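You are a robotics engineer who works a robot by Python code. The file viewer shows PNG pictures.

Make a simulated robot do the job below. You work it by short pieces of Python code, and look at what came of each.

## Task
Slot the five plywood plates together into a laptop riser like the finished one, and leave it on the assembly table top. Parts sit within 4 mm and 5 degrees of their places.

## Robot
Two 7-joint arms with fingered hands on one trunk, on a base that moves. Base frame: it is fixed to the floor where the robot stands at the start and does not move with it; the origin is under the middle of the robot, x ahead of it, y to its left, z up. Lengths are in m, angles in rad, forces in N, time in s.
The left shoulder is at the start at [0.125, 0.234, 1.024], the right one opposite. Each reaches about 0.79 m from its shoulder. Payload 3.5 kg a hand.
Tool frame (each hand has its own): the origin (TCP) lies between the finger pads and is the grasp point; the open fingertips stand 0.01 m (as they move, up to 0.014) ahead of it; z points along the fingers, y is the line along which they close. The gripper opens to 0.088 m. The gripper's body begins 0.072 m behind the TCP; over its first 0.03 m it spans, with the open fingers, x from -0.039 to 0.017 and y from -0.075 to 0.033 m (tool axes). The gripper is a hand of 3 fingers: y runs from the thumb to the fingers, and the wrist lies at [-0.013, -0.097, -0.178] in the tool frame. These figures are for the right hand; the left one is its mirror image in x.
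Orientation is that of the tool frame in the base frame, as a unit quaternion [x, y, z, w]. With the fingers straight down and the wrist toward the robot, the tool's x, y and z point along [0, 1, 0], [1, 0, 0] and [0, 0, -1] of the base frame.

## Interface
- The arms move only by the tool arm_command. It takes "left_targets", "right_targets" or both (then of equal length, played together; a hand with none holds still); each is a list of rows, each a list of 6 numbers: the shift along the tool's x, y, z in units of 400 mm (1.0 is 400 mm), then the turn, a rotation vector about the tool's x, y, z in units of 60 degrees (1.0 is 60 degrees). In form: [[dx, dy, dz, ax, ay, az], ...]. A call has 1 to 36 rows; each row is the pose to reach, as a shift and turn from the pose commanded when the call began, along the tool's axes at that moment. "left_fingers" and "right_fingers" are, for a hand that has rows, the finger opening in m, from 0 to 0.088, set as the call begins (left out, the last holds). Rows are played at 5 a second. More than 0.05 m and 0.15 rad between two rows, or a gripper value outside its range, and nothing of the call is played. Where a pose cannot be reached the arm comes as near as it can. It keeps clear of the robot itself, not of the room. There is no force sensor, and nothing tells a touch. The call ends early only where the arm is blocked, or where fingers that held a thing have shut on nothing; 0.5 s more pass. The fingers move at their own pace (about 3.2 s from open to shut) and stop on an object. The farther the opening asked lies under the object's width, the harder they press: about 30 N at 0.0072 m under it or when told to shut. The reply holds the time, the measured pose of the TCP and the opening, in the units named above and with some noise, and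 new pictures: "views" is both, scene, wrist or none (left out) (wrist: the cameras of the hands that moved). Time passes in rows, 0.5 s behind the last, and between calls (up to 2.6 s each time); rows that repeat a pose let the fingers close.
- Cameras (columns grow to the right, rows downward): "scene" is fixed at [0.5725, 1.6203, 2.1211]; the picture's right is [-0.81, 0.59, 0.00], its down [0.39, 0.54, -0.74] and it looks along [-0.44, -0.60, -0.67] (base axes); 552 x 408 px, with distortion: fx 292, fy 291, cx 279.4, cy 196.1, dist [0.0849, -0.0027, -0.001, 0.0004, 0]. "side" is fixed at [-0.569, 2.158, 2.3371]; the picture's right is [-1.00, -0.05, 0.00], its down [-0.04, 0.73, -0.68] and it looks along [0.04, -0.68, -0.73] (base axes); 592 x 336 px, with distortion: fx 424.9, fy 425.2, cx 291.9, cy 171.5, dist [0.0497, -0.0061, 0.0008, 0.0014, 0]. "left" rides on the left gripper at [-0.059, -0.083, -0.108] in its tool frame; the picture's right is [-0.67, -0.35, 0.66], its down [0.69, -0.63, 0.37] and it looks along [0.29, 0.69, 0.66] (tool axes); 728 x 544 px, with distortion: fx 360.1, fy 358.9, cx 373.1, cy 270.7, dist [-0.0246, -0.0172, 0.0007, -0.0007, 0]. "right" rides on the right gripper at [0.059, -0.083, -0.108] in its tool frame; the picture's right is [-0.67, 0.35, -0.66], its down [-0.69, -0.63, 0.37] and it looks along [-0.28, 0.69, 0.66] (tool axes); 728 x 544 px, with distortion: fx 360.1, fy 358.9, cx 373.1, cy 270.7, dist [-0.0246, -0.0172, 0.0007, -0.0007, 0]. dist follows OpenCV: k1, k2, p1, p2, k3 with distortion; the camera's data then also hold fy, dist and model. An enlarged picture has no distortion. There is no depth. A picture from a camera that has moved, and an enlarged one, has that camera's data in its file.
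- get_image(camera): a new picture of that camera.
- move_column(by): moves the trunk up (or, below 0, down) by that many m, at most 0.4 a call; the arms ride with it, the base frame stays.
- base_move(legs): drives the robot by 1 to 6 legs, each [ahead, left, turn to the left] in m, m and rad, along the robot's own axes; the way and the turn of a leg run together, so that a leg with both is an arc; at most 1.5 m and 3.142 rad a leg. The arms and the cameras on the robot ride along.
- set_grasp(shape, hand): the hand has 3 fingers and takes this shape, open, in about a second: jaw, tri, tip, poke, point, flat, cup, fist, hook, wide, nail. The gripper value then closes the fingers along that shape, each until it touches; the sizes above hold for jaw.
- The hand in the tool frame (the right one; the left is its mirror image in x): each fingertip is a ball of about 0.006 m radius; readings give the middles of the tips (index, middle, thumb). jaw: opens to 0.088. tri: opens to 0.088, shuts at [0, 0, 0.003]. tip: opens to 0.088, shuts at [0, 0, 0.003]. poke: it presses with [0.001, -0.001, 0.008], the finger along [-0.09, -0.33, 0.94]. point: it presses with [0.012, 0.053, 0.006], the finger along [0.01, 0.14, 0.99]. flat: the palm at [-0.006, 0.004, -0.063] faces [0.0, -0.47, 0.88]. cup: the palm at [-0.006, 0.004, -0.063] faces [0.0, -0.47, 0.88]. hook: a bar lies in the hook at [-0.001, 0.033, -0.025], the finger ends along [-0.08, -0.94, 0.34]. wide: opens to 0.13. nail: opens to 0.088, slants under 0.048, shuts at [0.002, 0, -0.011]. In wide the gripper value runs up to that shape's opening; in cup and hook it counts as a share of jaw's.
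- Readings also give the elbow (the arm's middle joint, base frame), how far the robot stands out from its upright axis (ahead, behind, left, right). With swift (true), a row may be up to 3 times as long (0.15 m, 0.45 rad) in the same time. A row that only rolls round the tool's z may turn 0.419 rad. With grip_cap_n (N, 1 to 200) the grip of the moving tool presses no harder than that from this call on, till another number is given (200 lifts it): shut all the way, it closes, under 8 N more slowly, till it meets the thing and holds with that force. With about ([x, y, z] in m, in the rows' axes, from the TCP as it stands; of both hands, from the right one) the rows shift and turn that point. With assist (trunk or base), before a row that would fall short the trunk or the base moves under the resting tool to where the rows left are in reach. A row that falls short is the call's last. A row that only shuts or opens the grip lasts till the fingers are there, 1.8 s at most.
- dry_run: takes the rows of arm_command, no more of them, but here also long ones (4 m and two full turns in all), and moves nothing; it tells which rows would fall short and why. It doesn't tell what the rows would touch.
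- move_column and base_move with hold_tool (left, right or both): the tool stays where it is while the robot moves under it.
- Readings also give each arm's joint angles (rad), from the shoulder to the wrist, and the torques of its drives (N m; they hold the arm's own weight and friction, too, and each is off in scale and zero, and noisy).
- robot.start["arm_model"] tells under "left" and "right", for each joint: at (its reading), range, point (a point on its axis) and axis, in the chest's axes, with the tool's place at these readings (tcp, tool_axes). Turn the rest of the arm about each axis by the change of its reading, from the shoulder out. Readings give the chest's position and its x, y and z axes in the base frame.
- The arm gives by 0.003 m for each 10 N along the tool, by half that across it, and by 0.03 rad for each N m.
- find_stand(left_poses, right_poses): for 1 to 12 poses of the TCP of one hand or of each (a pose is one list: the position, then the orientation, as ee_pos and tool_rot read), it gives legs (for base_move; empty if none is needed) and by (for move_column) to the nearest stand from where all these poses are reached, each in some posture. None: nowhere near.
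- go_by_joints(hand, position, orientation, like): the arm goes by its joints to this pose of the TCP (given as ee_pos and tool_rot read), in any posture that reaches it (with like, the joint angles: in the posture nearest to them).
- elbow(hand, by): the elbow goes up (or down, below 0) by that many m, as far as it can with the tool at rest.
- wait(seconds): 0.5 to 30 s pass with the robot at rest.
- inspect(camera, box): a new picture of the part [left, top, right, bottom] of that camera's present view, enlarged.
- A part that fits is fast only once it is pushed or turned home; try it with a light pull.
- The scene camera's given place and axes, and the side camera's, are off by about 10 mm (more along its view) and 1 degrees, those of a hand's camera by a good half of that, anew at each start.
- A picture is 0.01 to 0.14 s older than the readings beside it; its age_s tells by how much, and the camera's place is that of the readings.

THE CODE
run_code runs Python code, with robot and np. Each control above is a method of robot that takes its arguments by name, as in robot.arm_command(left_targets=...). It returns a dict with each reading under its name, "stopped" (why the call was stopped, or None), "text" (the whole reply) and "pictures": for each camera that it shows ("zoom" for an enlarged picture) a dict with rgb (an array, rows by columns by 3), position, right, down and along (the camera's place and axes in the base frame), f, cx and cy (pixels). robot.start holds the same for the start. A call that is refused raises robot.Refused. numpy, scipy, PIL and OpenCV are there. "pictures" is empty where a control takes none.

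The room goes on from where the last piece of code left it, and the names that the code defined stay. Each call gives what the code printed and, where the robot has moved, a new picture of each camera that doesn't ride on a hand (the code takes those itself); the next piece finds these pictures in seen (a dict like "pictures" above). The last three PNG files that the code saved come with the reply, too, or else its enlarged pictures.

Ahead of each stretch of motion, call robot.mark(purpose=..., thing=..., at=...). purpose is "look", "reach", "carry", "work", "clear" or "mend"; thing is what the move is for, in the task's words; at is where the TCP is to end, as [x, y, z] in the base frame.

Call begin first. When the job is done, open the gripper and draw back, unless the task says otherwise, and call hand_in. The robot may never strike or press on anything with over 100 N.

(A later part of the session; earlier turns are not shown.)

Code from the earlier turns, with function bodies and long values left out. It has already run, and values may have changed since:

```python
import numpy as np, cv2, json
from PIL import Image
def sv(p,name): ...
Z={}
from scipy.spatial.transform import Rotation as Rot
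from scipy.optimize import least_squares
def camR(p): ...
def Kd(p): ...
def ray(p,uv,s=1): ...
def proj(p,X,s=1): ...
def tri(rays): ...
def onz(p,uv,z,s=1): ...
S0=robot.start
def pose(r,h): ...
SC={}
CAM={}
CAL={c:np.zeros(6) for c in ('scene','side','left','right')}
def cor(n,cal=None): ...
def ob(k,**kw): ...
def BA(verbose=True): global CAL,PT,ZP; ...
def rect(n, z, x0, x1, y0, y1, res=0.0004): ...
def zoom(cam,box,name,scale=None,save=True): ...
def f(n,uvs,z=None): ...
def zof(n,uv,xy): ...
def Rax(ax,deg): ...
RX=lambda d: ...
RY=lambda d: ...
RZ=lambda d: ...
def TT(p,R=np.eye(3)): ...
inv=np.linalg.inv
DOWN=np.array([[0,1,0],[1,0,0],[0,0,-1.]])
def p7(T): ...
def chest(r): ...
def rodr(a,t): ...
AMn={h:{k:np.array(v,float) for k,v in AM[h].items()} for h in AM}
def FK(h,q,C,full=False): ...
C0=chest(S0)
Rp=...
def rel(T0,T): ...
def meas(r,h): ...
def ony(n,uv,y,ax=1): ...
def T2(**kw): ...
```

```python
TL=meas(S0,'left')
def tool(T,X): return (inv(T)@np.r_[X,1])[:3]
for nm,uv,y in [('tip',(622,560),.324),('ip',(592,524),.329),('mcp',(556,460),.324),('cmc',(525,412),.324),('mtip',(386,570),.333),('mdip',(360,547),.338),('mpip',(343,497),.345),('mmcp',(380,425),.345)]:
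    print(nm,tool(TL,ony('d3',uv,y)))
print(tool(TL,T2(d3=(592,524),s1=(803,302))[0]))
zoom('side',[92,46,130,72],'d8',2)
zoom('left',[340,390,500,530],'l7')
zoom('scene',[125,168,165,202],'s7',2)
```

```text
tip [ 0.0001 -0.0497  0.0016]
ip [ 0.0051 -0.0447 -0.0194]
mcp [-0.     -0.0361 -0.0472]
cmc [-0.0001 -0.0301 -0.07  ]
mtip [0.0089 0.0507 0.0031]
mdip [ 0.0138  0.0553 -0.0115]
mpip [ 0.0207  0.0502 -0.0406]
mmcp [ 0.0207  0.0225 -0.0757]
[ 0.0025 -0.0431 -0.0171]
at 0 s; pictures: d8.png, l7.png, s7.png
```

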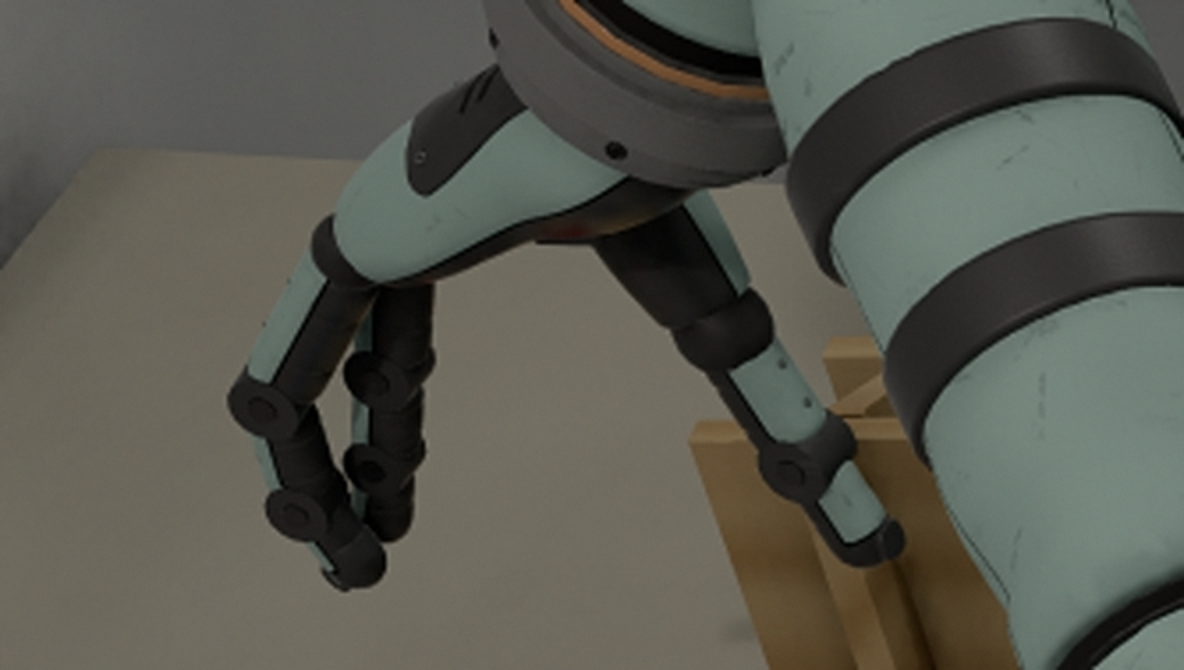

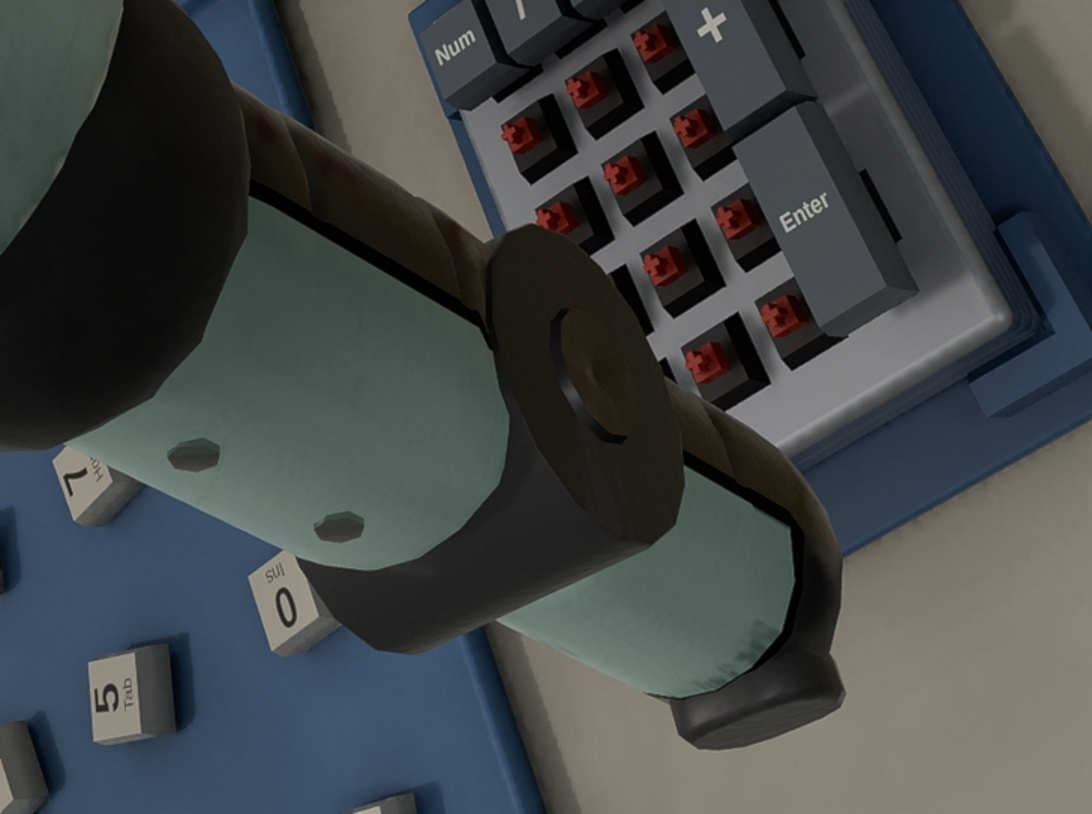

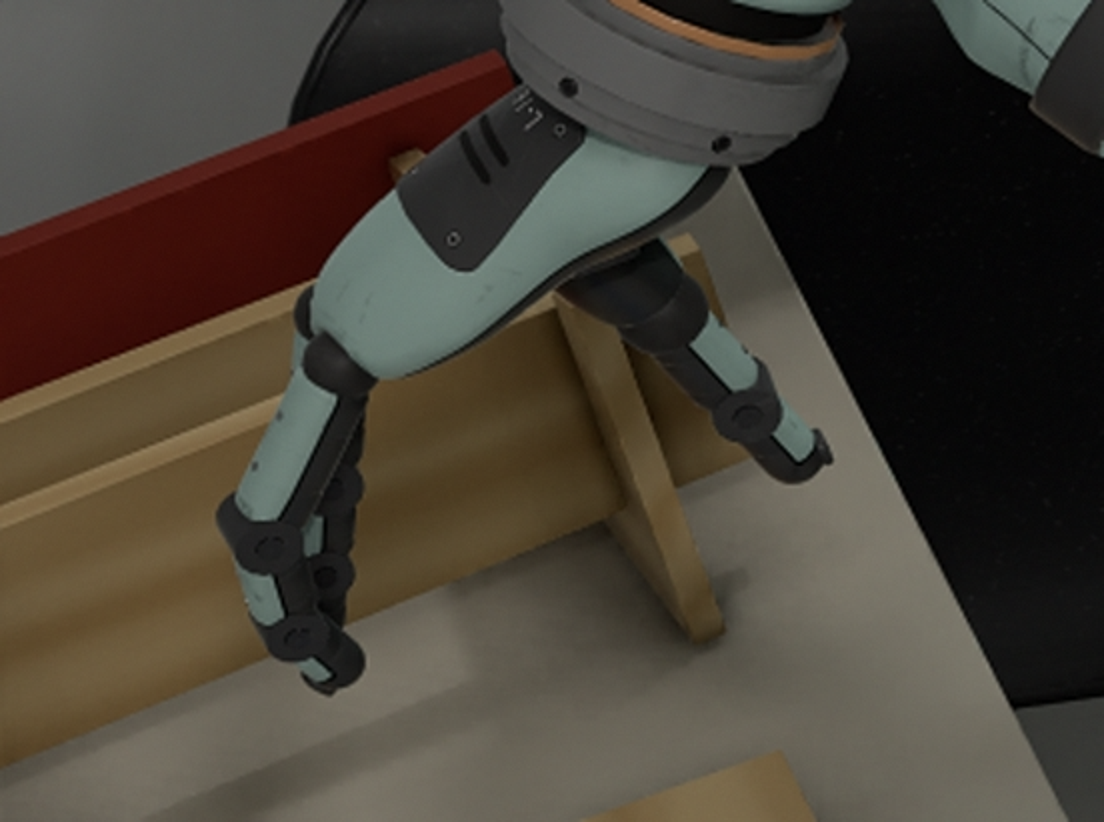

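```python
def perr(T,G): return np.r_[G[:3,3]-T[:3,3],Rot.from_matrix(G[:3,:3]@T[:3,:3].T).as_rotvec()]
def jac(T,P,A): return np.r_[np.cross(A,T[:3,3]-P).T,A.T]
def IK(h,G,q,C,it=60,ns=0.0):
    q=np.array(q,float);rg=AMn[h]['range']
    for k in range(it):
        T,P,A=FK(h,q,C,True);e=perr(T,G)
        if np.linalg.norm(e)<2e-4 and k>0: break
        W=np.array([1,1,1,.3,.3,.3]);J=jac(T,P,A)*W[:,None]
        Jp=J.T@inv(J@J.T+2e-4*np.eye(6));dq=Jp@(e*W)
        g=np.clip(0.35-(q-rg[:,0]),0,1)-np.clip(0.35-(rg[:,1]-q),0,1)
        if k<it-10: dq+=(np.eye(7)-Jp@J)@(g*0.5)
        dq*=min(1,0.3/np.abs(dq).max());q=np.clip(q+dq,rg[:,0],rg[:,1])
    T,P,A=FK(h,q,C,True)
    return q,np.linalg.norm(perr(T,G)*[1,1,1,.3,.3,.3]),P
def lerpT(A,B,t):
    return TT(A[:3,3]+(B[:3,3]-A[:3,3])*t,A[:3,:3]@Rot.from_rotvec(Rot.from_matrix(A[:3,:3].T@B[:3,:3]).as_rotvec()*t).as_matrix())
def sim(h,q,Ts,C,names=None,n=20):
    rg=AMn[h]['range'];T=FK(h,q,C)
    for i,G in enumerate(Ts):
        me=0;mm=9;tr=0;mz=9;m6=9
        for t in np.linspace(0,1,n+1)[1:]:
            q2,e,P=IK(h,lerpT(T,G,t),q,C);tr=tr+np.abs(q2-q);q=q2;me=max(me,e);mm=min(mm,(q-rg[:,0]).min(),(rg[:,1]-q).min());mz=min(mz,P[3:,2].min());m6=min(m6,abs(q[5]))
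        print(h[0],names[i] if names else i,q.round(2),'err %.3f marg %.2f trav %.1f minz %.2f q6 %.2f'%(me,mm,tr.max(),mz,m6),'elb',P[3].round(2),'wr',P[5].round(2))
        T=G
    return q
def frame(o,ex,ey):
    ex=np.array(ex,float);ex/=np.linalg.norm(ex);ey=np.array(ey,float);ey=ey-ex*(ex@ey);ey/=np.linalg.norm(ey)
    return TT(o,np.c_[ex,ey,np.cross(ex,ey)])
ZT=0.799;TH=0.0088;zm=0.8209-TH/2
PB=frame([0.4027,0.2842,zm],[0.3927-0.4027,0.0644-0.2842,0],[1,0,0])
PA=frame([0.578,0.0557,zm],[0.5893-0.578,0.2746-0.0557,0],[-1,0,0])
Pr=frame([0.640,0.1615,zm],[0.0117,0.2585,0],[-1,0,0]); Pb=frame([0.7305,0.157,zm],[-0.0117,-0.2585,0],[1,0,0]); Pa=frame([0.8137,0.1526,zm],[0.0117,0.2585,0],[-1,0,0])
def graspL(c,ang,fing_up):
    y=np.array([-np.sin(np.radians(ang)),np.cos(np.radians(ang)),0])*(1 if fing_up else -1); z=np.array([0,0,-1.])
    return TT(c,np.c_[np.cross(y,z),y,z])
def graspR(c,tilt,sg=1):
    z=np.array([-np.sin(np.radians(tilt)),-np.cos(np.radians(tilt)),0]);y=np.array([0,0,1.])*sg
    return TT(c,np.c_[np.cross(y,z),y,z])
gLB=graspL([0.094,0.0355,0.003],10,True); gLA=graspL([0.094,0.0355,0.003],10,False)
gRS=graspR([0.142,0.07,0],20)
F1=frame([0.87,-0.245,ZT],[-1,0,0],[0,0,1]);F2=frame([0.87,-0.055,ZT],[-1,0,0],[0,0,1])
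up=lambda T,d: TT([0,0,d])@T
C1=TT([0.055,0,0])@C0
def Hpose(p,R,c): return TT(p,R)@TT(-np.array(c))
HB=Hpose([0.62,0.0,1.02],RX(45)@F1[:3,:3],[0.12,0.06,0])
qL=sim('left',S0['left_joint angles'],[up(PB@gLB,.08),PB@gLB,up(PB@gLB,.08),HB@gLB],C0)
qL=sim('left',qL,[up(PA@gLA,.08),PA@gLA,up(PA@gLA,.08),HB@gLA],C1)
print()
qR=sim('right',S0['right_joint angles'],[HB@gRS],C0)
qR=sim('right',qR,[F1@gRS,HB@gRS,F2@gRS,Rp[0],Rp[1]],C1)
```

```text
l 0 [ 1.25  1.17 -0.54  2.51  2.09 -2.52  2.52] err 0.013 marg 0.00 trav 1.0 minz 0.98 q6 1.96 elb [0.32 0.46 0.98] wr [0.35 0.19 1.08]
l 1 [ 0.91  0.99 -0.53  2.51  1.69 -2.53  2.36] err 0.020 marg 0.00 trav 0.4 minz 0.89 q6 2.53 elb [0.29 0.45 0.89] wr [0.35 0.19 0.99]
l 2 [ 1.25  1.17 -0.54  2.51  2.09 -2.52  2.52] err 0.020 marg 0.00 trav 0.4 minz 0.89 q6 2.52 elb [0.32 0.46 0.98] wr [0.35 0.19 1.08]
l 3 [ 1.45  0.09  0.48  1.18  1.87 -2.07 -0.09] err 0.004 marg 0.00 trav 2.6 minz 0.81 q6 2.06 elb [0.4  0.19 0.91] wr [0.64 0.21 1.06]
l 0 [ 1.34  0.98 -0.64  2.31  1.96 -2.55  2.42] err 0.000 marg 0.21 trav 2.5 minz 0.82 q6 2.05 elb [0.42 0.41 0.96] wr [0.45 0.15 1.08]
l 1 [ 1.04  0.83 -0.61  2.31  1.58 -2.49  2.24] err 0.000 marg 0.19 trav 0.4 minz 0.88 q6 2.49 elb [0.38 0.4  0.88] wr [0.45 0.15 1.  ]
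l 2 [ 1.35  0.99 -0.66  2.31  1.95 -2.52  2.41] err 0.000 marg 0.19 trav 0.4 minz 0.88 q6 2.50 elb [0.42 0.42 0.97] wr [0.45 0.15 1.08]
l 3 [ 2.39  0.73 -1.81  1.15  2.86 -1.84  3.  ] err 0.043 marg 0.00 trav 1.3 minz 0.98 q6 1.70 elb [0.44 0.27 1.19] wr [0.65 0.08 1.2 ]

r 0 [ 2.57 -0.25  2.45  1.7   1.49  2.6  -0.08] err 0.000 marg 0.12 trav 1.1 minz 1.07 q6 2.52 elb [ 0.32 -0.03  1.15] wr [ 0.55 -0.2   1.08]
r 0 [ 2.08  0.06  2.02  1.24  1.3   2.23 -0.14] err 0.000 marg 0.14 trav 0.5 minz 1.00 q6 2.23 elb [ 0.47 -0.15  1.06] wr [ 0.68 -0.34  1.04]
r 1 [ 2.73 -0.28  2.57  1.94  1.24  2.77 -0.35] err 0.005 marg 0.00 trav 0.7 minz 1.00 q6 2.27 elb [ 0.35 -0.02  1.17] wr [ 0.55 -0.2   1.08]
r 2 [ 2.3  -0.26  2.27  1.27  1.51  1.78  0.32] err 0.001 marg 0.00 trav 1.0 minz 1.00 q6 1.78 elb [ 0.41 -0.05  1.08] wr [ 0.68 -0.15  1.04]
r 3 [ 2.63 -0.4   2.48  1.83  1.57  1.04  1.88] err 0.002 marg 0.00 trav 1.6 minz 1.00 q6 1.04 elb [0.35 0.   1.13] wr [ 0.57 -0.16  1.07]
r 4 [ 2.07 -0.01  2.15  0.68  1.24  0.99  2.58] err 0.002 marg 0.00 trav 1.1 minz 0.98 q6 0.97 elb [ 0.46 -0.13  1.05] wr [ 0.75 -0.16  1.03]
at 0 s; pictures: none, as the robot has not moved
```

```python
import time
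rng=np.random.default_rng(0)
def sols(h,G,C,n=60):
    rg=AMn[h]['range'];out=[]
    for i in range(n):
        q,e,P=IK(h,G,rng.uniform(rg[:,0],rg[:,1]),C,80)
        if e<5e-4: out.append((q,P,min((q-rg[:,0]).min(),(rg[:,1]-q).min())))
    return sorted(out,key=lambda s:(s[0][5]>0,s[0][2]))
t=time.time()
for nm,h,G,C in [('pickB','left',PB@gLB,C0),('pickA','left',PA@gLA,C1),('F1','right',F1@gRS,C1),('rear','right',Rp[0],C1)]:
    print(nm)
    for q,P,m in sols(h,G,C,40): print('  ',q.round(2),P[3].round(2),round(m,2))
print(time.time()-t)
```

```text
pickB
   [-0.87  2.46  1.09  2.44  1.32 -1.38  2.34] [0.29 0.43 1.14] 0.07
   [-0.87  2.46  1.09  2.44  1.32 -1.38  2.34] [0.29 0.43 1.14] 0.07
   [-0.87  2.46  1.09  2.44  1.32 -1.38  2.34] [0.29 0.43 1.14] 0.07
   [-0.85  2.47  1.07  2.44 -2.61  1.37 -1.57] [0.29 0.43 1.15] 0.07
pickA
   [ 2.29  1.11 -2.1   2.33  1.3  -1.31  2.4 ] [0.41 0.38 1.16] 0.18
   [ 2.22  1.14 -2.01  2.33  1.32 -1.38  2.38] [0.41 0.39 1.15] 0.18
   [ 2.16  1.16 -1.94  2.33  1.33 -1.43  2.36] [0.41 0.4  1.14] 0.18
   [ 2.14  1.16 -1.92  2.33  1.34 -1.44  2.36] [0.41 0.4  1.14] 0.18
   [ 1.    0.78 -0.55  2.31  1.6  -2.57  2.24] [0.38 0.39 0.86] 0.2
   [ 1.    0.77 -0.55  2.31  1.6  -2.58  2.24] [0.38 0.39 0.86] 0.2
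   [ 0.76 -0.27  0.05  2.3   0.63 -2.68  1.08] [0.29 0.13 0.76] 0.13
   [ 0.76 -0.27  0.05  2.3   0.63 -2.68  1.08] [0.29 0.13 0.76] 0.13
   [ 0.76 -0.27  0.05  2.3   0.63 -2.68  1.08] [0.29 0.13 0.76] 0.13
   [ 0.76 -0.27  0.05  2.3   0.63 -2.68  1.08] [0.29 0.13 0.76] 0.13
   [ 0.76 -0.27  0.05  2.3   0.63 -2.68  1.08] [0.29 0.13 0.76] 0.13
   [ 0.76 -0.27  0.05  2.3   0.63 -2.68  1.08] [0.29 0.13 0.76] 0.13
   [ 0.76 -0.27  0.05  2.3   0.63 -2.68  1.08] [0.29 0.13 0.76] 0.13
   [ 2.46  1.02 -2.3   2.32 -2.53  1.15 -1.31] [0.4  0.35 1.2 ] 0.19
   [ 2.45  1.02 -2.29  2.32 -2.53  1.16 -1.32] [0.4  0.35 1.2 ] 0.19
   [ 2.3   1.11 -2.11  2.33 -2.58  1.31 -1.47] [0.41 0.38 1.17] 0.18
   [ 1.91  1.2  -1.65  2.34 -2.71  1.61 -1.78] [0.41 0.42 1.09] 0.15
   [ 0.91  0.6  -0.42  2.31  2.26  2.85  2.86] [0.37 0.36 0.82] 0.02
   [ 0.76 -0.27  0.05  2.3   1.52  2.68  1.96] [0.29 0.13 0.76] 0.13
   [ 0.76 -0.27  0.05  2.3   1.52  2.68  1.96] [0.29 0.13 0.76] 0.13
   [ 0.76 -0.27  0.05  2.3   1.52  2.68  1.96] [0.29 0.13 0.76] 0.13
   [ 0.76 -0.27  0.05  2.3   1.52  2.68  1.96] [0.29 0.13 0.76] 0.13
   [ 0.76 -0.27  0.05  2.3   1.52  2.68  1.96] [0.29 0.13 0.76] 0.13
F1
   [ 2.3   1.03 -2.5   1.23 -2.74 -0.95 -1.79] [ 0.42 -0.37  1.16] 0.07
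   [ 2.3   1.03 -2.5   1.23 -2.74 -0.95 -1.79] [ 0.42 -0.37  1.16] 0.07
   [ 1.72  1.2  -1.39  1.24  2.6  -1.16 -1.15] [ 0.41 -0.43  1.06] 0.27
   [ 1.72  1.2  -1.38  1.24  2.6  -1.16 -1.15] [ 0.41 -0.43  1.06] 0.27
   [ 1.72  1.2  -1.38  1.24  2.59 -1.16 -1.14] [ 0.41 -0.43  1.06] 0.27
   [ 1.72  1.2  -1.37  1.24  2.59 -1.16 -1.14] [ 0.41 -0.43  1.06] 0.27
   [ 1.59  1.17 -1.15  1.24  2.47 -1.26 -1.04] [ 0.41 -0.43  1.03] 0.4
   [ 1.56  1.16 -1.09  1.24  2.44 -1.29 -1.02] [ 0.41 -0.43  1.03] 0.43
   [ 1.33  1.   -0.58  1.23  2.18 -1.59 -0.82] [ 0.41 -0.42  0.97] 0.68
   [ 1.29  0.36  0.45  1.22  1.73 -2.56 -0.5 ] [ 0.44 -0.28  0.89] 0.3
   [ 1.78  0.    1.49  1.24  0.6  -2.7  -1.11] [ 0.47 -0.16  0.98] 0.17
   [ 1.85 -0.    1.6   1.24  0.41 -2.6  -1.25] [ 0.47 -0.15  1.  ] 0.26
   [ 2.17  0.11  2.19  1.24 -0.5  -2.07 -1.84] [ 0.47 -0.15  1.09] 0.37
   [ 2.05  1.18 -1.97  1.24 -0.67  0.99  1.17] [ 0.41 -0.41  1.11] 0.59
   [ 1.93  1.2  -1.75  1.24 -0.87  1.04  1.26] [ 0.41 -0.42  1.09] 0.82
   [ 1.91  1.2  -1.71  1.24 -0.9   1.05  1.28] [ 0.41 -0.42  1.09] 0.85
   [ 1.75  1.2  -1.44  1.24 -1.14  1.14  1.35] [ 0.41 -0.43  1.06] 1.13
   [ 1.26  0.87 -0.33  1.22 -2.18  1.78  1.3 ] [ 0.42 -0.4   0.94] 0.68
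   [ 1.25  0.85 -0.29  1.22 -2.23  1.81  1.28] [ 0.42 -0.4   0.93] 0.63
   [ 1.23  0.71 -0.07  1.22 -2.53  2.02  1.15] [ 0.43 -0.37  0.91] 0.33
   [ 1.23  0.7  -0.05  1.22 -2.57  2.04  1.13] [ 0.43 -0.37  0.91] 0.29
   [1.32 0.32 0.53 1.23 2.65 2.64 0.47] [ 0.45 -0.27  0.89] 0.21
   [1.32 0.32 0.53 1.23 2.64 2.65 0.46] [ 0.45 -0.27  0.89] 0.22
   [ 1.83 -0.    1.58  1.24  1.43  2.62 -0.24] [ 0.47 -0.15  0.99] 0.25
   [ 1.84 -0.    1.59  1.24  1.43  2.6  -0.24] [ 0.47 -0.15  1.  ] 0.26
   [ 1.94  0.01  1.77  1.24  1.38  2.45 -0.2 ] [ 0.47 -0.15  1.02] 0.41
rear
   [ 2.52  0.99 -2.29  1.83  1.61 -0.83  1.66] [ 0.4  -0.34  1.21] 0.28
   [ 2.19  1.12 -1.82  1.84  1.58 -1.18  1.67] [ 0.41 -0.39  1.15] 0.67
   [ 1.51  1.   -0.88  1.83  1.54 -1.83  1.66] [ 0.43 -0.4   1.  ] 0.68
   [ 1.21 -0.12  0.31  1.82  0.7  -2.55  0.94] [ 0.4  -0.15  0.84] 0.28
   [ 1.27 -0.26  0.46  1.82  0.44 -2.43  0.69] [ 0.39 -0.11  0.85] 0.14
   [ 1.27 -0.26  0.46  1.82  0.44 -2.43  0.69] [ 0.39 -0.11  0.85] 0.14
   [ 1.27 -0.26  0.46  1.82  0.43 -2.42  0.68] [ 0.39 -0.11  0.85] 0.14
   [ 1.27 -0.26  0.46  1.82  0.43 -2.42  0.68] [ 0.39 -0.11  0.85] 0.14
   [ 2.27  1.1  -1.94  1.84 -2.15  1.1  -2.07] [ 0.41 -0.38  1.16] 0.63
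   [ 2.17  1.13 -1.8   1.84 -2.22  1.19 -2.13] [ 0.41 -0.39  1.15] 0.64
   [ 1.78  1.12 -1.27  1.84 -2.49  1.54 -2.38] [ 0.42 -0.41  1.07] 0.37
   [ 1.64  1.07 -1.08  1.84 -2.61  1.68 -2.5 ] [ 0.43 -0.41  1.04] 0.25
   [ 1.64  1.07 -1.07  1.84 -2.61  1.68 -2.5 ] [ 0.43 -0.41  1.03] 0.25
   [ 1.64  1.07 -1.07  1.84 -2.61  1.68 -2.5 ] [ 0.43 -0.41  1.03] 0.25
   [ 1.64  1.07 -1.07  1.84 -2.62  1.69 -2.5 ] [ 0.43 -0.41  1.03] 0.25
   [ 1.18  0.45 -0.2   1.81  2.53  2.51  2.71] [ 0.43 -0.3   0.86] 0.29
   [ 1.22 -0.13  0.32  1.82  1.79  2.54  2.02] [ 0.4  -0.14  0.84] 0.27
   [ 1.22 -0.14  0.32  1.82  1.78  2.54  2.02] [ 0.4  -0.14  0.84] 0.27
2.737961530685425
at 0 s; pictures: none, as the robot has not moved
```

```python
def lim_pen(h,q,m=0.35):
    rg=AMn[h]['range'];return np.clip(m-(q-rg[:,0]),0,None)+np.clip(m-(rg[:,1]-q),0,None)
def opt_hand(gL,gR,qLp,qRp,C,n=8,zmin=0.99):
    D=inv(gL)@gR;out=[];wj=np.array([1.3,1.3,1.0,1.0,.7,.7,.5])
    def res(x):
        TLl,PL_,_=FK('left',x[:7],C,True);TR,PR_,_=FK('right',x[7:],C,True)
        e=perr(TR,TLl@D)*[300,300,300,60,60,60]
        cl=np.r_[np.clip(0.97-PL_[3:,2],0,None),np.clip(1.02-PR_[3:,2],0,None),max(0,zmin-TLl[2,3]),max(0,TLl[0,3]-0.74),max(0,0.5-TLl[0,3]),max(0,0.27-np.linalg.norm(PL_[5]-PR_[5]))]*30
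        return np.r_[e,cl,(x[:7]-qLp)*wj,(x[7:]-qRp)*wj,lim_pen('left',x[:7])*8,lim_pen('right',x[7:])*8,max(0,0.8-abs(x[5]))*8,max(0,0.8-abs(x[12]))*8]
    for i in range(n):
        s=least_squares(res,np.r_[qLp,qRp]+rng.normal(0,0.7,14)*(i>0),max_nfev=60)
        out.append((s.cost,s.x))
    out.sort(key=lambda o:o[0]);c,x=out[0]
    H=FK('left',x[:7],C)@inv(gL)
    print('  cost %.2f'%c,x[:7].round(2),x[7:].round(2),'\n     tcp',(H@gL)[:3,3].round(2),'s',H[:3,0].round(2),'up',H[:3,1].round(2),'n',H[:3,2].round(2))
    return H,x
qn=np.array([1.8,1.15,-1.4,2.0,1.5,-1.7,2.2]);qp=np.array([2.3,1.11,-2.1,2.0,-2.5,1.3,-1.5])
qRside=IK('right',up(F1@gRS,.05),[1.59,1.17,-1.15,1.24,2.47,-1.26,-1.04],C1)[0]
qRcr=IK('right',TT([0.76,-0.15,0.93],DOWN),[1.8,1.1,-1.3,1.6,1.55,-1.5,1.66],C1)[0]
for nm,P,gL,gRs,qR_ in [('B',PB,gLB,[gRS],qRside),('A',PA,gLA,[gRS],qRside),('b',Pb,graspL([0,0,0],0,True),[graspR([0,.02,0],0,1),graspR([0,.02,0],0,-1)],qRcr),('r',Pr,graspL([0,0,0],0,False),[graspR([0,.02,0],0,1),graspR([0,.02,0],0,-1)],qRcr)]:
    for fam,q0 in (('neg',qn),('pos',qp)):
        qL_=IK('left',up(P@gL,.04),q0,C0 if nm=='B' else C1)[0]
        for j,gR in enumerate(gRs):
            print(nm,fam,j,qL_.round(2)); opt_hand(gL,gR,qL_,qR_,C1,5)
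```

```text
B neg 0 [ 1.75  1.42 -1.34  2.51  1.59 -1.81  2.34]
  cost 1.97 [ 1.87  1.22 -1.73  2.17 -0.84 -1.61  2.65] [ 1.9   0.89 -0.74  1.65  2.53 -1.57 -1.21] 
     tcp [0.59 0.07 1.1 ] s [-0.32 -0.81 -0.49] up [-0.49 -0.3   0.82] n [-0.81  0.5  -0.3 ]
B pos 0 [ 2.54  1.32 -2.25  2.51 -2.54  1.34 -1.51]
  cost 1.70 [ 2.43  1.4  -2.22  1.87 -2.06 -0.78 -1.49] [ 1.86  0.9  -0.95  1.63  2.52 -0.9  -0.25] 
     tcp [0.6  0.1  1.05] s [-0.93 -0.18  0.33] up [ 0.37 -0.54  0.76] n [0.04 0.82 0.57]
A neg 0 [ 1.83  1.23 -1.41  2.34  1.57 -1.76  2.26]
  cost 0.99 [ 1.84  1.21 -1.36  1.63  2.38 -0.8   2.66] [ 1.93  0.81 -1.1   1.56  2.04 -1.07 -0.63] 
     tcp [0.7  0.08 0.99] s [-0.9  -0.31 -0.3 ] up [-0.28 -0.1   0.95] n [-0.32  0.95  0.  ]
A pos 0 [ 2.41  1.16 -2.08  2.34 -2.44  1.31 -1.58]
  cost 0.77 [ 2.47  1.26 -1.74  1.93 -1.89  1.06 -0.07] [ 1.77  0.9  -0.9   1.58  2.51 -0.93 -1.41] 
     tcp [0.67 0.09 1.08] s [-0.66 -0.45 -0.6 ] up [-0.33 -0.55  0.77] n [-0.67  0.71  0.21]
b neg 0 [ 1.74  1.01 -1.3   1.56  1.48 -1.35  1.4 ]
  cost 1.55 [ 1.74  0.91 -0.37  1.67  2.52 -1.2   0.47] [ 1.82  0.83 -0.35  1.55  2.52 -1.35  0.54] 
     tcp [0.5  0.01 1.24] s [-0.91  0.    0.4 ] up [ 0.29 -0.68  0.67] n [0.28 0.73 0.63]
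b neg 1 [ 1.74  1.01 -1.3   1.56  1.48 -1.35  1.4 ]
  cost 0.43 [ 1.84  0.93 -1.17  1.93  1.01 -1.09  0.73] [ 1.81  0.92 -1.1   1.28  2.46 -1.33  1.81] 
     tcp [ 0.68 -0.    0.99] s [-0.62 -0.49 -0.61] up [ 0.36 -0.87  0.33] n [-0.7  -0.02  0.72]
b pos 0 [ 2.2   0.97 -2.02  1.56 -1.99  0.88 -2.19]
  cost 1.51 [ 2.2   1.21 -1.67  1.78 -2.02 -0.86 -1.93] [ 1.89  0.97 -0.62  1.57  2.52 -1.49  0.04] 
     tcp [ 0.56 -0.02  1.15] s [-0.99  0.02 -0.12] up [-0.12 -0.4   0.91] n [-0.03  0.92  0.39]
b pos 1 [ 2.2   0.97 -2.02  1.56 -1.99  0.88 -2.19]
  cost 0.45 [ 2.34  0.93 -1.75  1.86 -2.51  0.79 -2.65] [ 1.77  0.93 -1.05  1.27  2.51 -1.33  1.78] 
     tcp [ 0.68 -0.01  1.01] s [-0.63 -0.44 -0.63] up [ 0.37 -0.89  0.26] n [-0.68 -0.07  0.73]
r neg 0 [ 1.73  1.2  -1.32  1.99  1.46 -1.45  1.69]
  cost 0.62 [ 1.7   1.25 -1.11  1.77  2.33 -1.02  2.16] [ 1.92  0.84 -1.1   1.88  1.44 -1.11  0.41] 
     tcp [0.63 0.06 0.99] s [-0.8   0.24 -0.55] up [-0.58 -0.08  0.81] n [0.15 0.97 0.2 ]
r neg 1 [ 1.73  1.2  -1.32  1.99  1.46 -1.45  1.69]
  cost 9.72 [ 2.01  0.83 -1.26  1.84  1.43 -1.8   1.36] [ 2.1   0.31 -1.48  1.58  1.43 -2.24  0.1 ] 
     tcp [0.67 0.05 0.99] s [0.36 0.78 0.51] up [-0.84  0.5  -0.18] n [-0.4  -0.37  0.84]
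r pos 0 [ 2.3   1.14 -2.07  1.99 -2.26  0.99 -1.91]
  cost 0.77 [ 2.33  1.34 -1.79  1.73 -1.13  1.25 -1.7 ] [ 1.91  0.79 -1.08  1.87  1.33 -0.91  0.61] 
     tcp [0.6  0.12 1.02] s [-0.87  0.36 -0.34] up [-0.46 -0.32  0.83] n [0.19 0.88 0.44]
r pos 1 [ 2.3   1.14 -2.07  1.99 -2.26  0.99 -1.91]
  cost 9.52 [ 2.42  0.96 -1.89  1.71 -2.15  1.51 -0.42] [ 1.97  0.63 -1.2   1.32  1.78 -1.22  2.65] 
     tcp [0.71 0.12 0.99] s [-0.74 -0.25 -0.63] up [-0.08 -0.89  0.45] n [-0.67  0.38  0.64]
at 0 s; pictures: none, as the robot has not moved
```

```python
SH=dict(t=0.0088,w=0.0094,ch=0.0014,L=0.2195,h0=0.039,h1=0.119,s1=0.0262,s2=0.1135,s3=0.2005,b1=0.0267,b2=0.0512,b3=0.0715,CL=0.2595,sp=0.0949,Hr=0.058,dr=0.020,Ha=0.0455,da=0.0205,Hb=0.0705,db=0.036)
def poly(kind,S):
    w=S['w']/2;c=S['ch']
    if kind=='S':
        top=lambda s:S['h0']+(S['h1']-S['h0'])*s/S['L']
        P=[(0,0),(S['L'],0),(S['L'],S['h1'])]
        for i in '321':
            s=S['s'+i];b=S['b'+i]
            P+=[(s+w+c,top(s+w+c)),(s+w,top(s+w)-c*.55),(s+w,b),(s-w,b),(s-w,top(s-w)-c*1.2),(s-w-c,top(s-w-c))] if False else [(s+w+c,top(s+w+c)),(s+w,top(s+w)-c*.9),(s+w,b),(s-w,b),(s-w,top(s-w)-c*.9),(s-w-c,top(s-w-c))]
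        P+=[(0,S['h0'])]
    else:
        H=S['H'+kind]/2;d=S['d'+kind];L=S['CL']/2
        P=[(-L,-H)]
        for s in(-S['sp'],S['sp']): P+=[(s-w-c,-H),(s-w,-H+c),(s-w,-H+d),(s+w,-H+d),(s+w,-H+c),(s+w+c,-H)]
        P+=[(L,-H),(L,H),(-L,H)]
    return np.array(P)
def verts(kind,S):
    P=poly(kind,S);n=len(P);return np.r_[np.c_[P,np.full(n,S['t']/2)],np.c_[P,np.full(n,-S['t']/2)]]
def edges(kind,S):
    P=poly(kind,S);n=len(P);d=np.roll(P,-1,0)-P;N=np.c_[d[:,1],-d[:,0],np.zeros(n)];N/=np.linalg.norm(N,axis=1,keepdims=True);E=[]
    for i in range(n):
        j=(i+1)%n;E+=[(i,j,N[i],np.array([0,0,1.])),(n+i,n+j,N[i],np.array([0,0,-1.]))]
        if np.linalg.norm(d[i])>.004 and np.linalg.norm(d[i-1])>.004 and np.cross(N[i-1],N[i])[2]>0: E.append((i,n+i,N[i],N[i-1]))
        elif np.cross(N[i-1],N[i])[2]>0: E.append((i,n+i,N[i]*.999,N[i-1]*.999))
    return E
def inpoly(P,Q):
    a=P[None];b=np.roll(P,-1,0)[None];q=Q[:,None]
    c=((a[...,1]>q[...,1])!=(b[...,1]>q[...,1]))&(q[...,0]<(b[...,0]-a[...,0])*(q[...,1]-a[...,1])/(b[...,1]-a[...,1]+1e-12)+a[...,0])
    return c.sum(1)%2==1
def ap(T,X): return np.asarray(X)@T[:3,:3].T+T[:3,3]
def hidden(o,X,objs):
    h=np.zeros(len(X),bool)
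    for kind,T in objs:
        Ti=inv(T);ol=ap(Ti,o);Xl=ap(Ti,X);d=Xl-ol;P=poly(kind,SH);ln=np.linalg.norm(d,axis=1);tm=1-0.0007/ln
        for z in(SH['t']/2,-SH['t']/2):
            t=(z-ol[2])/(d[:,2]+1e-12);h|=(t>0)&(t<tm)&inpoly(P,ol[:2]+t[:,None]*d[:,:2])
        e=np.roll(P,-1,0)-P;w=P-ol[:2]
        den=d[:,None,0]*e[None,:,1]-d[:,None,1]*e[None,:,0]+1e-15
        t=(w[:,0]*e[:,1]-w[:,1]*e[:,0])[None]/den;u=(w[None,:,0]*d[:,None,1]-w[None,:,1]*d[:,None,0])/den
        h|=((t>0)&(t<tm[:,None])&(u>=0)&(u<=1)&(np.abs(ol[2]+t*d[:,None,2])<SH['t']/2)).any(1)
    return h
def caps_hidden(o,X,caps):
    h=np.zeros(len(X),bool);d=X-o;ln=np.linalg.norm(d,axis=1);d=d/ln[:,None]
    for a,b,r in caps:
        for t in np.linspace(0,1,max(2,int(np.linalg.norm(b-a)/r*2)+1)):
            c=a+(b-a)*t-o;s=np.clip(d@c,0,ln+0.004);h|=np.linalg.norm(c-d*s[:,None],axis=1)<r
    return h
def handcaps(r):
    caps=[];C=chest(r)
    for h,m in(('left',-1),('right',1)):
        T=meas(r,h);i,md,th=np.array(r[h+'_fingertips']);M=np.array([m,1,1]);L=[]
        for tip,k in((i,np.array([.009,.022,-.076])*M),(md,np.array([-.015,.022,-.076])*M)):
            v=tip-k;ln=np.linalg.norm(v);nn=np.array([0,v[2],-v[1]])/ln;bul=np.sqrt(max(0.046**2-(ln/2)**2,1e-5))*.9;mid=(tip+k)/2+nn*bul;dip=tip*.82+k*.18+nn*bul*.6
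            L+=[(k,mid,.013),(mid,dip,.012),(dip,tip,.009)]
        b=np.array([0.004,-.03,-.09])*M;mid=(b+th)/2
        L+=[(b,mid,.019),(mid,th,.011),(np.array([-.008,.015,-.082])*M,np.array([-.012,-.05,-.12])*M,.027),(np.array([-.013,-.06,-.13])*M,np.array([-.013,-.1,-.18])*M,.046)]
        caps+=[(ap(T,a),ap(T,b),rr) for a,b,rr in L]
        _,P,_=FK(h,r[h+'_joint angles'],C,True);caps+=[(P[3],P[5],.052),(P[1],P[3],.058)]
    return caps
# shots: name -> image, camera, reading; objects: name -> (kind, pose)
OBJ={'A0':['S',PA],'B0':['S',PB],'r0':['r',Pr],'b0':['b',Pb],'a0':['a',Pa]}
def riser(Tf,S=SH):
    # Tf: frame of a virtual side plate in the middle
    out=[('S',Tf@TT([0,0,S['sp']])),('S',Tf@TT([0,0,-S['sp']]))]
    for k,i in(('r','1'),('a','2'),('b','3')): out.append((k,Tf@TT([S['s'+i],S['b'+i]-S['d'+k]+S['H'+k]/2,0],RY(-90))))
    return out
for nm,(k,T) in zip(['fS1','fS2','fr','fa','fb'],riser(frame([0.594,-0.2235,ZT],[0.5805-0.594,-0.0056+0.2224,0],[0,0,1])@TT([0,0,-SH['sp']]))): OBJ[nm]=[k,T]
FIN=['fS1','fS2','fr','fa','fb']
SHOT={}
def reg(n,r,objs,grp): SHOT[n]=dict(caps=handcaps(r),objs=list(objs),grp=(grp,CAM[n]) if CAM[n] in('left','right') else None)
GN={}
def camT(n,cal=None,gn=None):
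    p=Z[n];d=(cal or CAL)[CAM[n]];T=p.get('T0')
    if T is None: T=p['T0']=TT(p['position'],camR(p))
    g=(GN if gn is None else gn).get(SHOT[n]['grp']) if n in SHOT else None
    if g is not None: d=d+g
    return T@TT(d[:3],Rot.from_rotvec(d[3:]).as_matrix())
def cor(n,cal=None):
    p=dict(Z[n]);T=camT(n,cal);p['position']=T[:3,3];p['right'],p['down'],p['along']=T[:3,:3].T;return p
def pj(n,Tc,X):
    p=Z[n];Xc=(X-Tc[:3,3])@Tc[:3,:3];u=Xc[:,:2]/np.maximum(Xc[:,2:],1e-3);K,d=Kd(p)
    if d.any():
        r2=np.minimum((u**2).sum(1,keepdims=True),2.0);x=u[:,:1];y=u[:,1:];u=u*(1+d[0]*r2+d[1]*r2**2)+np.c_[2*d[2]*x*y+d[3]*(r2+2*x*x),d[2]*(r2+2*y*y)+2*d[3]*x*y]*(r2<2)
    return u*[K[0,0],K[1,1]]+K[:2,2]
def samples(n,o,step=7):
    Tc=camT(n);kind,T=OBJ[o];V=ap(T,verts(kind,SH));Hh,Ww=Z[n]['rgb'].shape[:2];oc=Tc[:3,3];out=[]
    for i,j,n1,n2 in edges(kind,SH):
        v=oc-V[i];f1=(T[:3,:3]@n1)@v;f2=(T[:3,:3]@n2)@v
        if f1<=0 and f2<=0: continue
        sil=f1*f2<0
        if not sil and np.linalg.norm(n1)<.9995: continue
        ln=np.linalg.norm(V[i]-V[j]);uv=pj(n,Tc,V[[i,j]]);m=int(np.clip(np.linalg.norm(uv[0]-uv[1])/step,0,ln/0.0006))
        for t in (np.arange(m)+.5)/max(m,1): out.append((i,j,t,sil,*(T[:3,:3]@(n1+n2))))
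    if not out: return None
    A=np.array(out);I=A[:,0].astype(int);J=A[:,1].astype(int);t=A[:,2:3];X=V[I]*(1-t)+V[J]*t;uv=pj(n,Tc,X)
    ok=(uv[:,0]>3)&(uv[:,0]<Ww-4)&(uv[:,1]>3)&(uv[:,1]<Hh-4)&((X-oc)@Tc[:3,2]>0.02)
    if not ok.any(): return None
    k=np.where(ok)[0];k=k[~(hidden(oc,X[k],[OBJ[b] for b in SHOT[n]['objs']])|caps_hidden(oc,X[k],SHOT[n]['caps']))]
    if not len(k): return None
    e=V[J[k]]-V[I[k]];d=pj(n,Tc,X[k]+e/np.linalg.norm(e,axis=1,keepdims=True)*1e-4)-uv[k];d/=np.linalg.norm(d,axis=1,keepdims=True);N=np.c_[d[:,1],-d[:,0]]
    N*=np.sign(((pj(n,Tc,X[k]+A[k,4:]*1e-4)-uv[k])*N).sum(1,keepdims=True)+1e-12)
    return dict(n=n,o=o,I=I[k],J=J[k],t=t[k],uv=uv[k],N=N,D=d,sil=A[k,3]>0)
def feat(n):
    p=Z[n]
    if 'F' not in p:
        a=cv2.GaussianBlur(p['rgb'].astype(np.float32),(0,0),0.9);s=a.sum(2)+25
        p['F']=np.dstack([a,(a[...,0]-a[...,2])/s]).astype(np.float32)
    return p['F']
def match(s,rad):
    F=feat(s['n']);off=np.arange(-rad-2,rad+2.01,0.5);acc=0
    for k in(-2,0,2):
        G=(s['uv'][:,None]+s['N'][:,None]*off[None,:,None]+s['D'][:,None]*k).astype(np.float32)
        acc=acc+cv2.remap(F,G[...,0],G[...,1],cv2.INTER_LINEAR,borderMode=cv2.BORDER_REPLICATE)/3
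    g=np.linalg.norm(acc[:,6:-2,:3]-acc[:,2:-6,:3],axis=2)/(acc[:,4:-4,:3].sum(2).mean(1,keepdims=True)/3+20);ch_in=acc[:,:-8,3];ch_out=acc[:,8:,3];off=off[4:-4]
    thr=0.27 if OBJ[s['o']][0]=='r' else 0.085
    pk=np.zeros_like(g,bool);pk[:,1:-1]=(g[:,1:-1]>=g[:,:-2])&(g[:,1:-1]>g[:,2:])
    sil=s['sil'][:,None]
    sc=np.where(sil,np.clip(ch_in-ch_out,0,.12)*8+np.minimum(g,.3)*.5,np.minimum(g,.4)*(ch_out>thr))*(ch_in>thr)*pk*(g>0.045)*np.exp(-(off/rad)**2*.7)
    b=sc.argmax(1);r=np.arange(len(b));ok=sc[r,b]>0.03;b=np.clip(b,1,len(off)-2)
    y0,y1,y2=g[r,b-1],g[r,b],g[r,b+1];d=off[b]+np.clip(0.25*(y0-y2)/(y0-2*y1+y2-1e-9),-.5,.5)
    m={k:(v[ok] if isinstance(v,np.ndarray) else v) for k,v in s.items()};m['m']=(s['uv']+s['N']*d[:,None])[ok];return m
def dT(x): return TT(x[:3],Rot.from_rotvec(x[3:]).as_matrix())
def overlay(n,objs=None,name=None,sc=None):
    sc=sc or SC[n];im=cv2.resize(Z[n]['rgb'],None,fx=sc,fy=sc,interpolation=cv2.INTER_CUBIC)
    im=(255*(im/255.)**0.75).astype(np.uint8)
    for o in (SHOT[n]['objs'] if objs is None else objs):
        s=samples(n,o,5)
        if s is None: continue
        for u in (s['uv']+.5)*sc-.5: cv2.circle(im,(int(round(u[0]*8)),int(round(u[1]*8))),6,(0,255,255),-1,cv2.LINE_AA,3)
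    if name!='': Image.fromarray(im).save((name or n+'_o')+'.png')
    return im
ST0=['A0','B0','r0','b0','a0']+FIN
for n in ['l1','l2','l4','l5','l6','L0','r1','r3','s1','s2','s5','d1','d2','d5','d3']: reg(n,S0,ST0,0)
overlay('l2');overlay('s1');overlay('r1');
```

```text
at 0 s; pictures: l2_o.png, s1_o.png, r1_o.png
```

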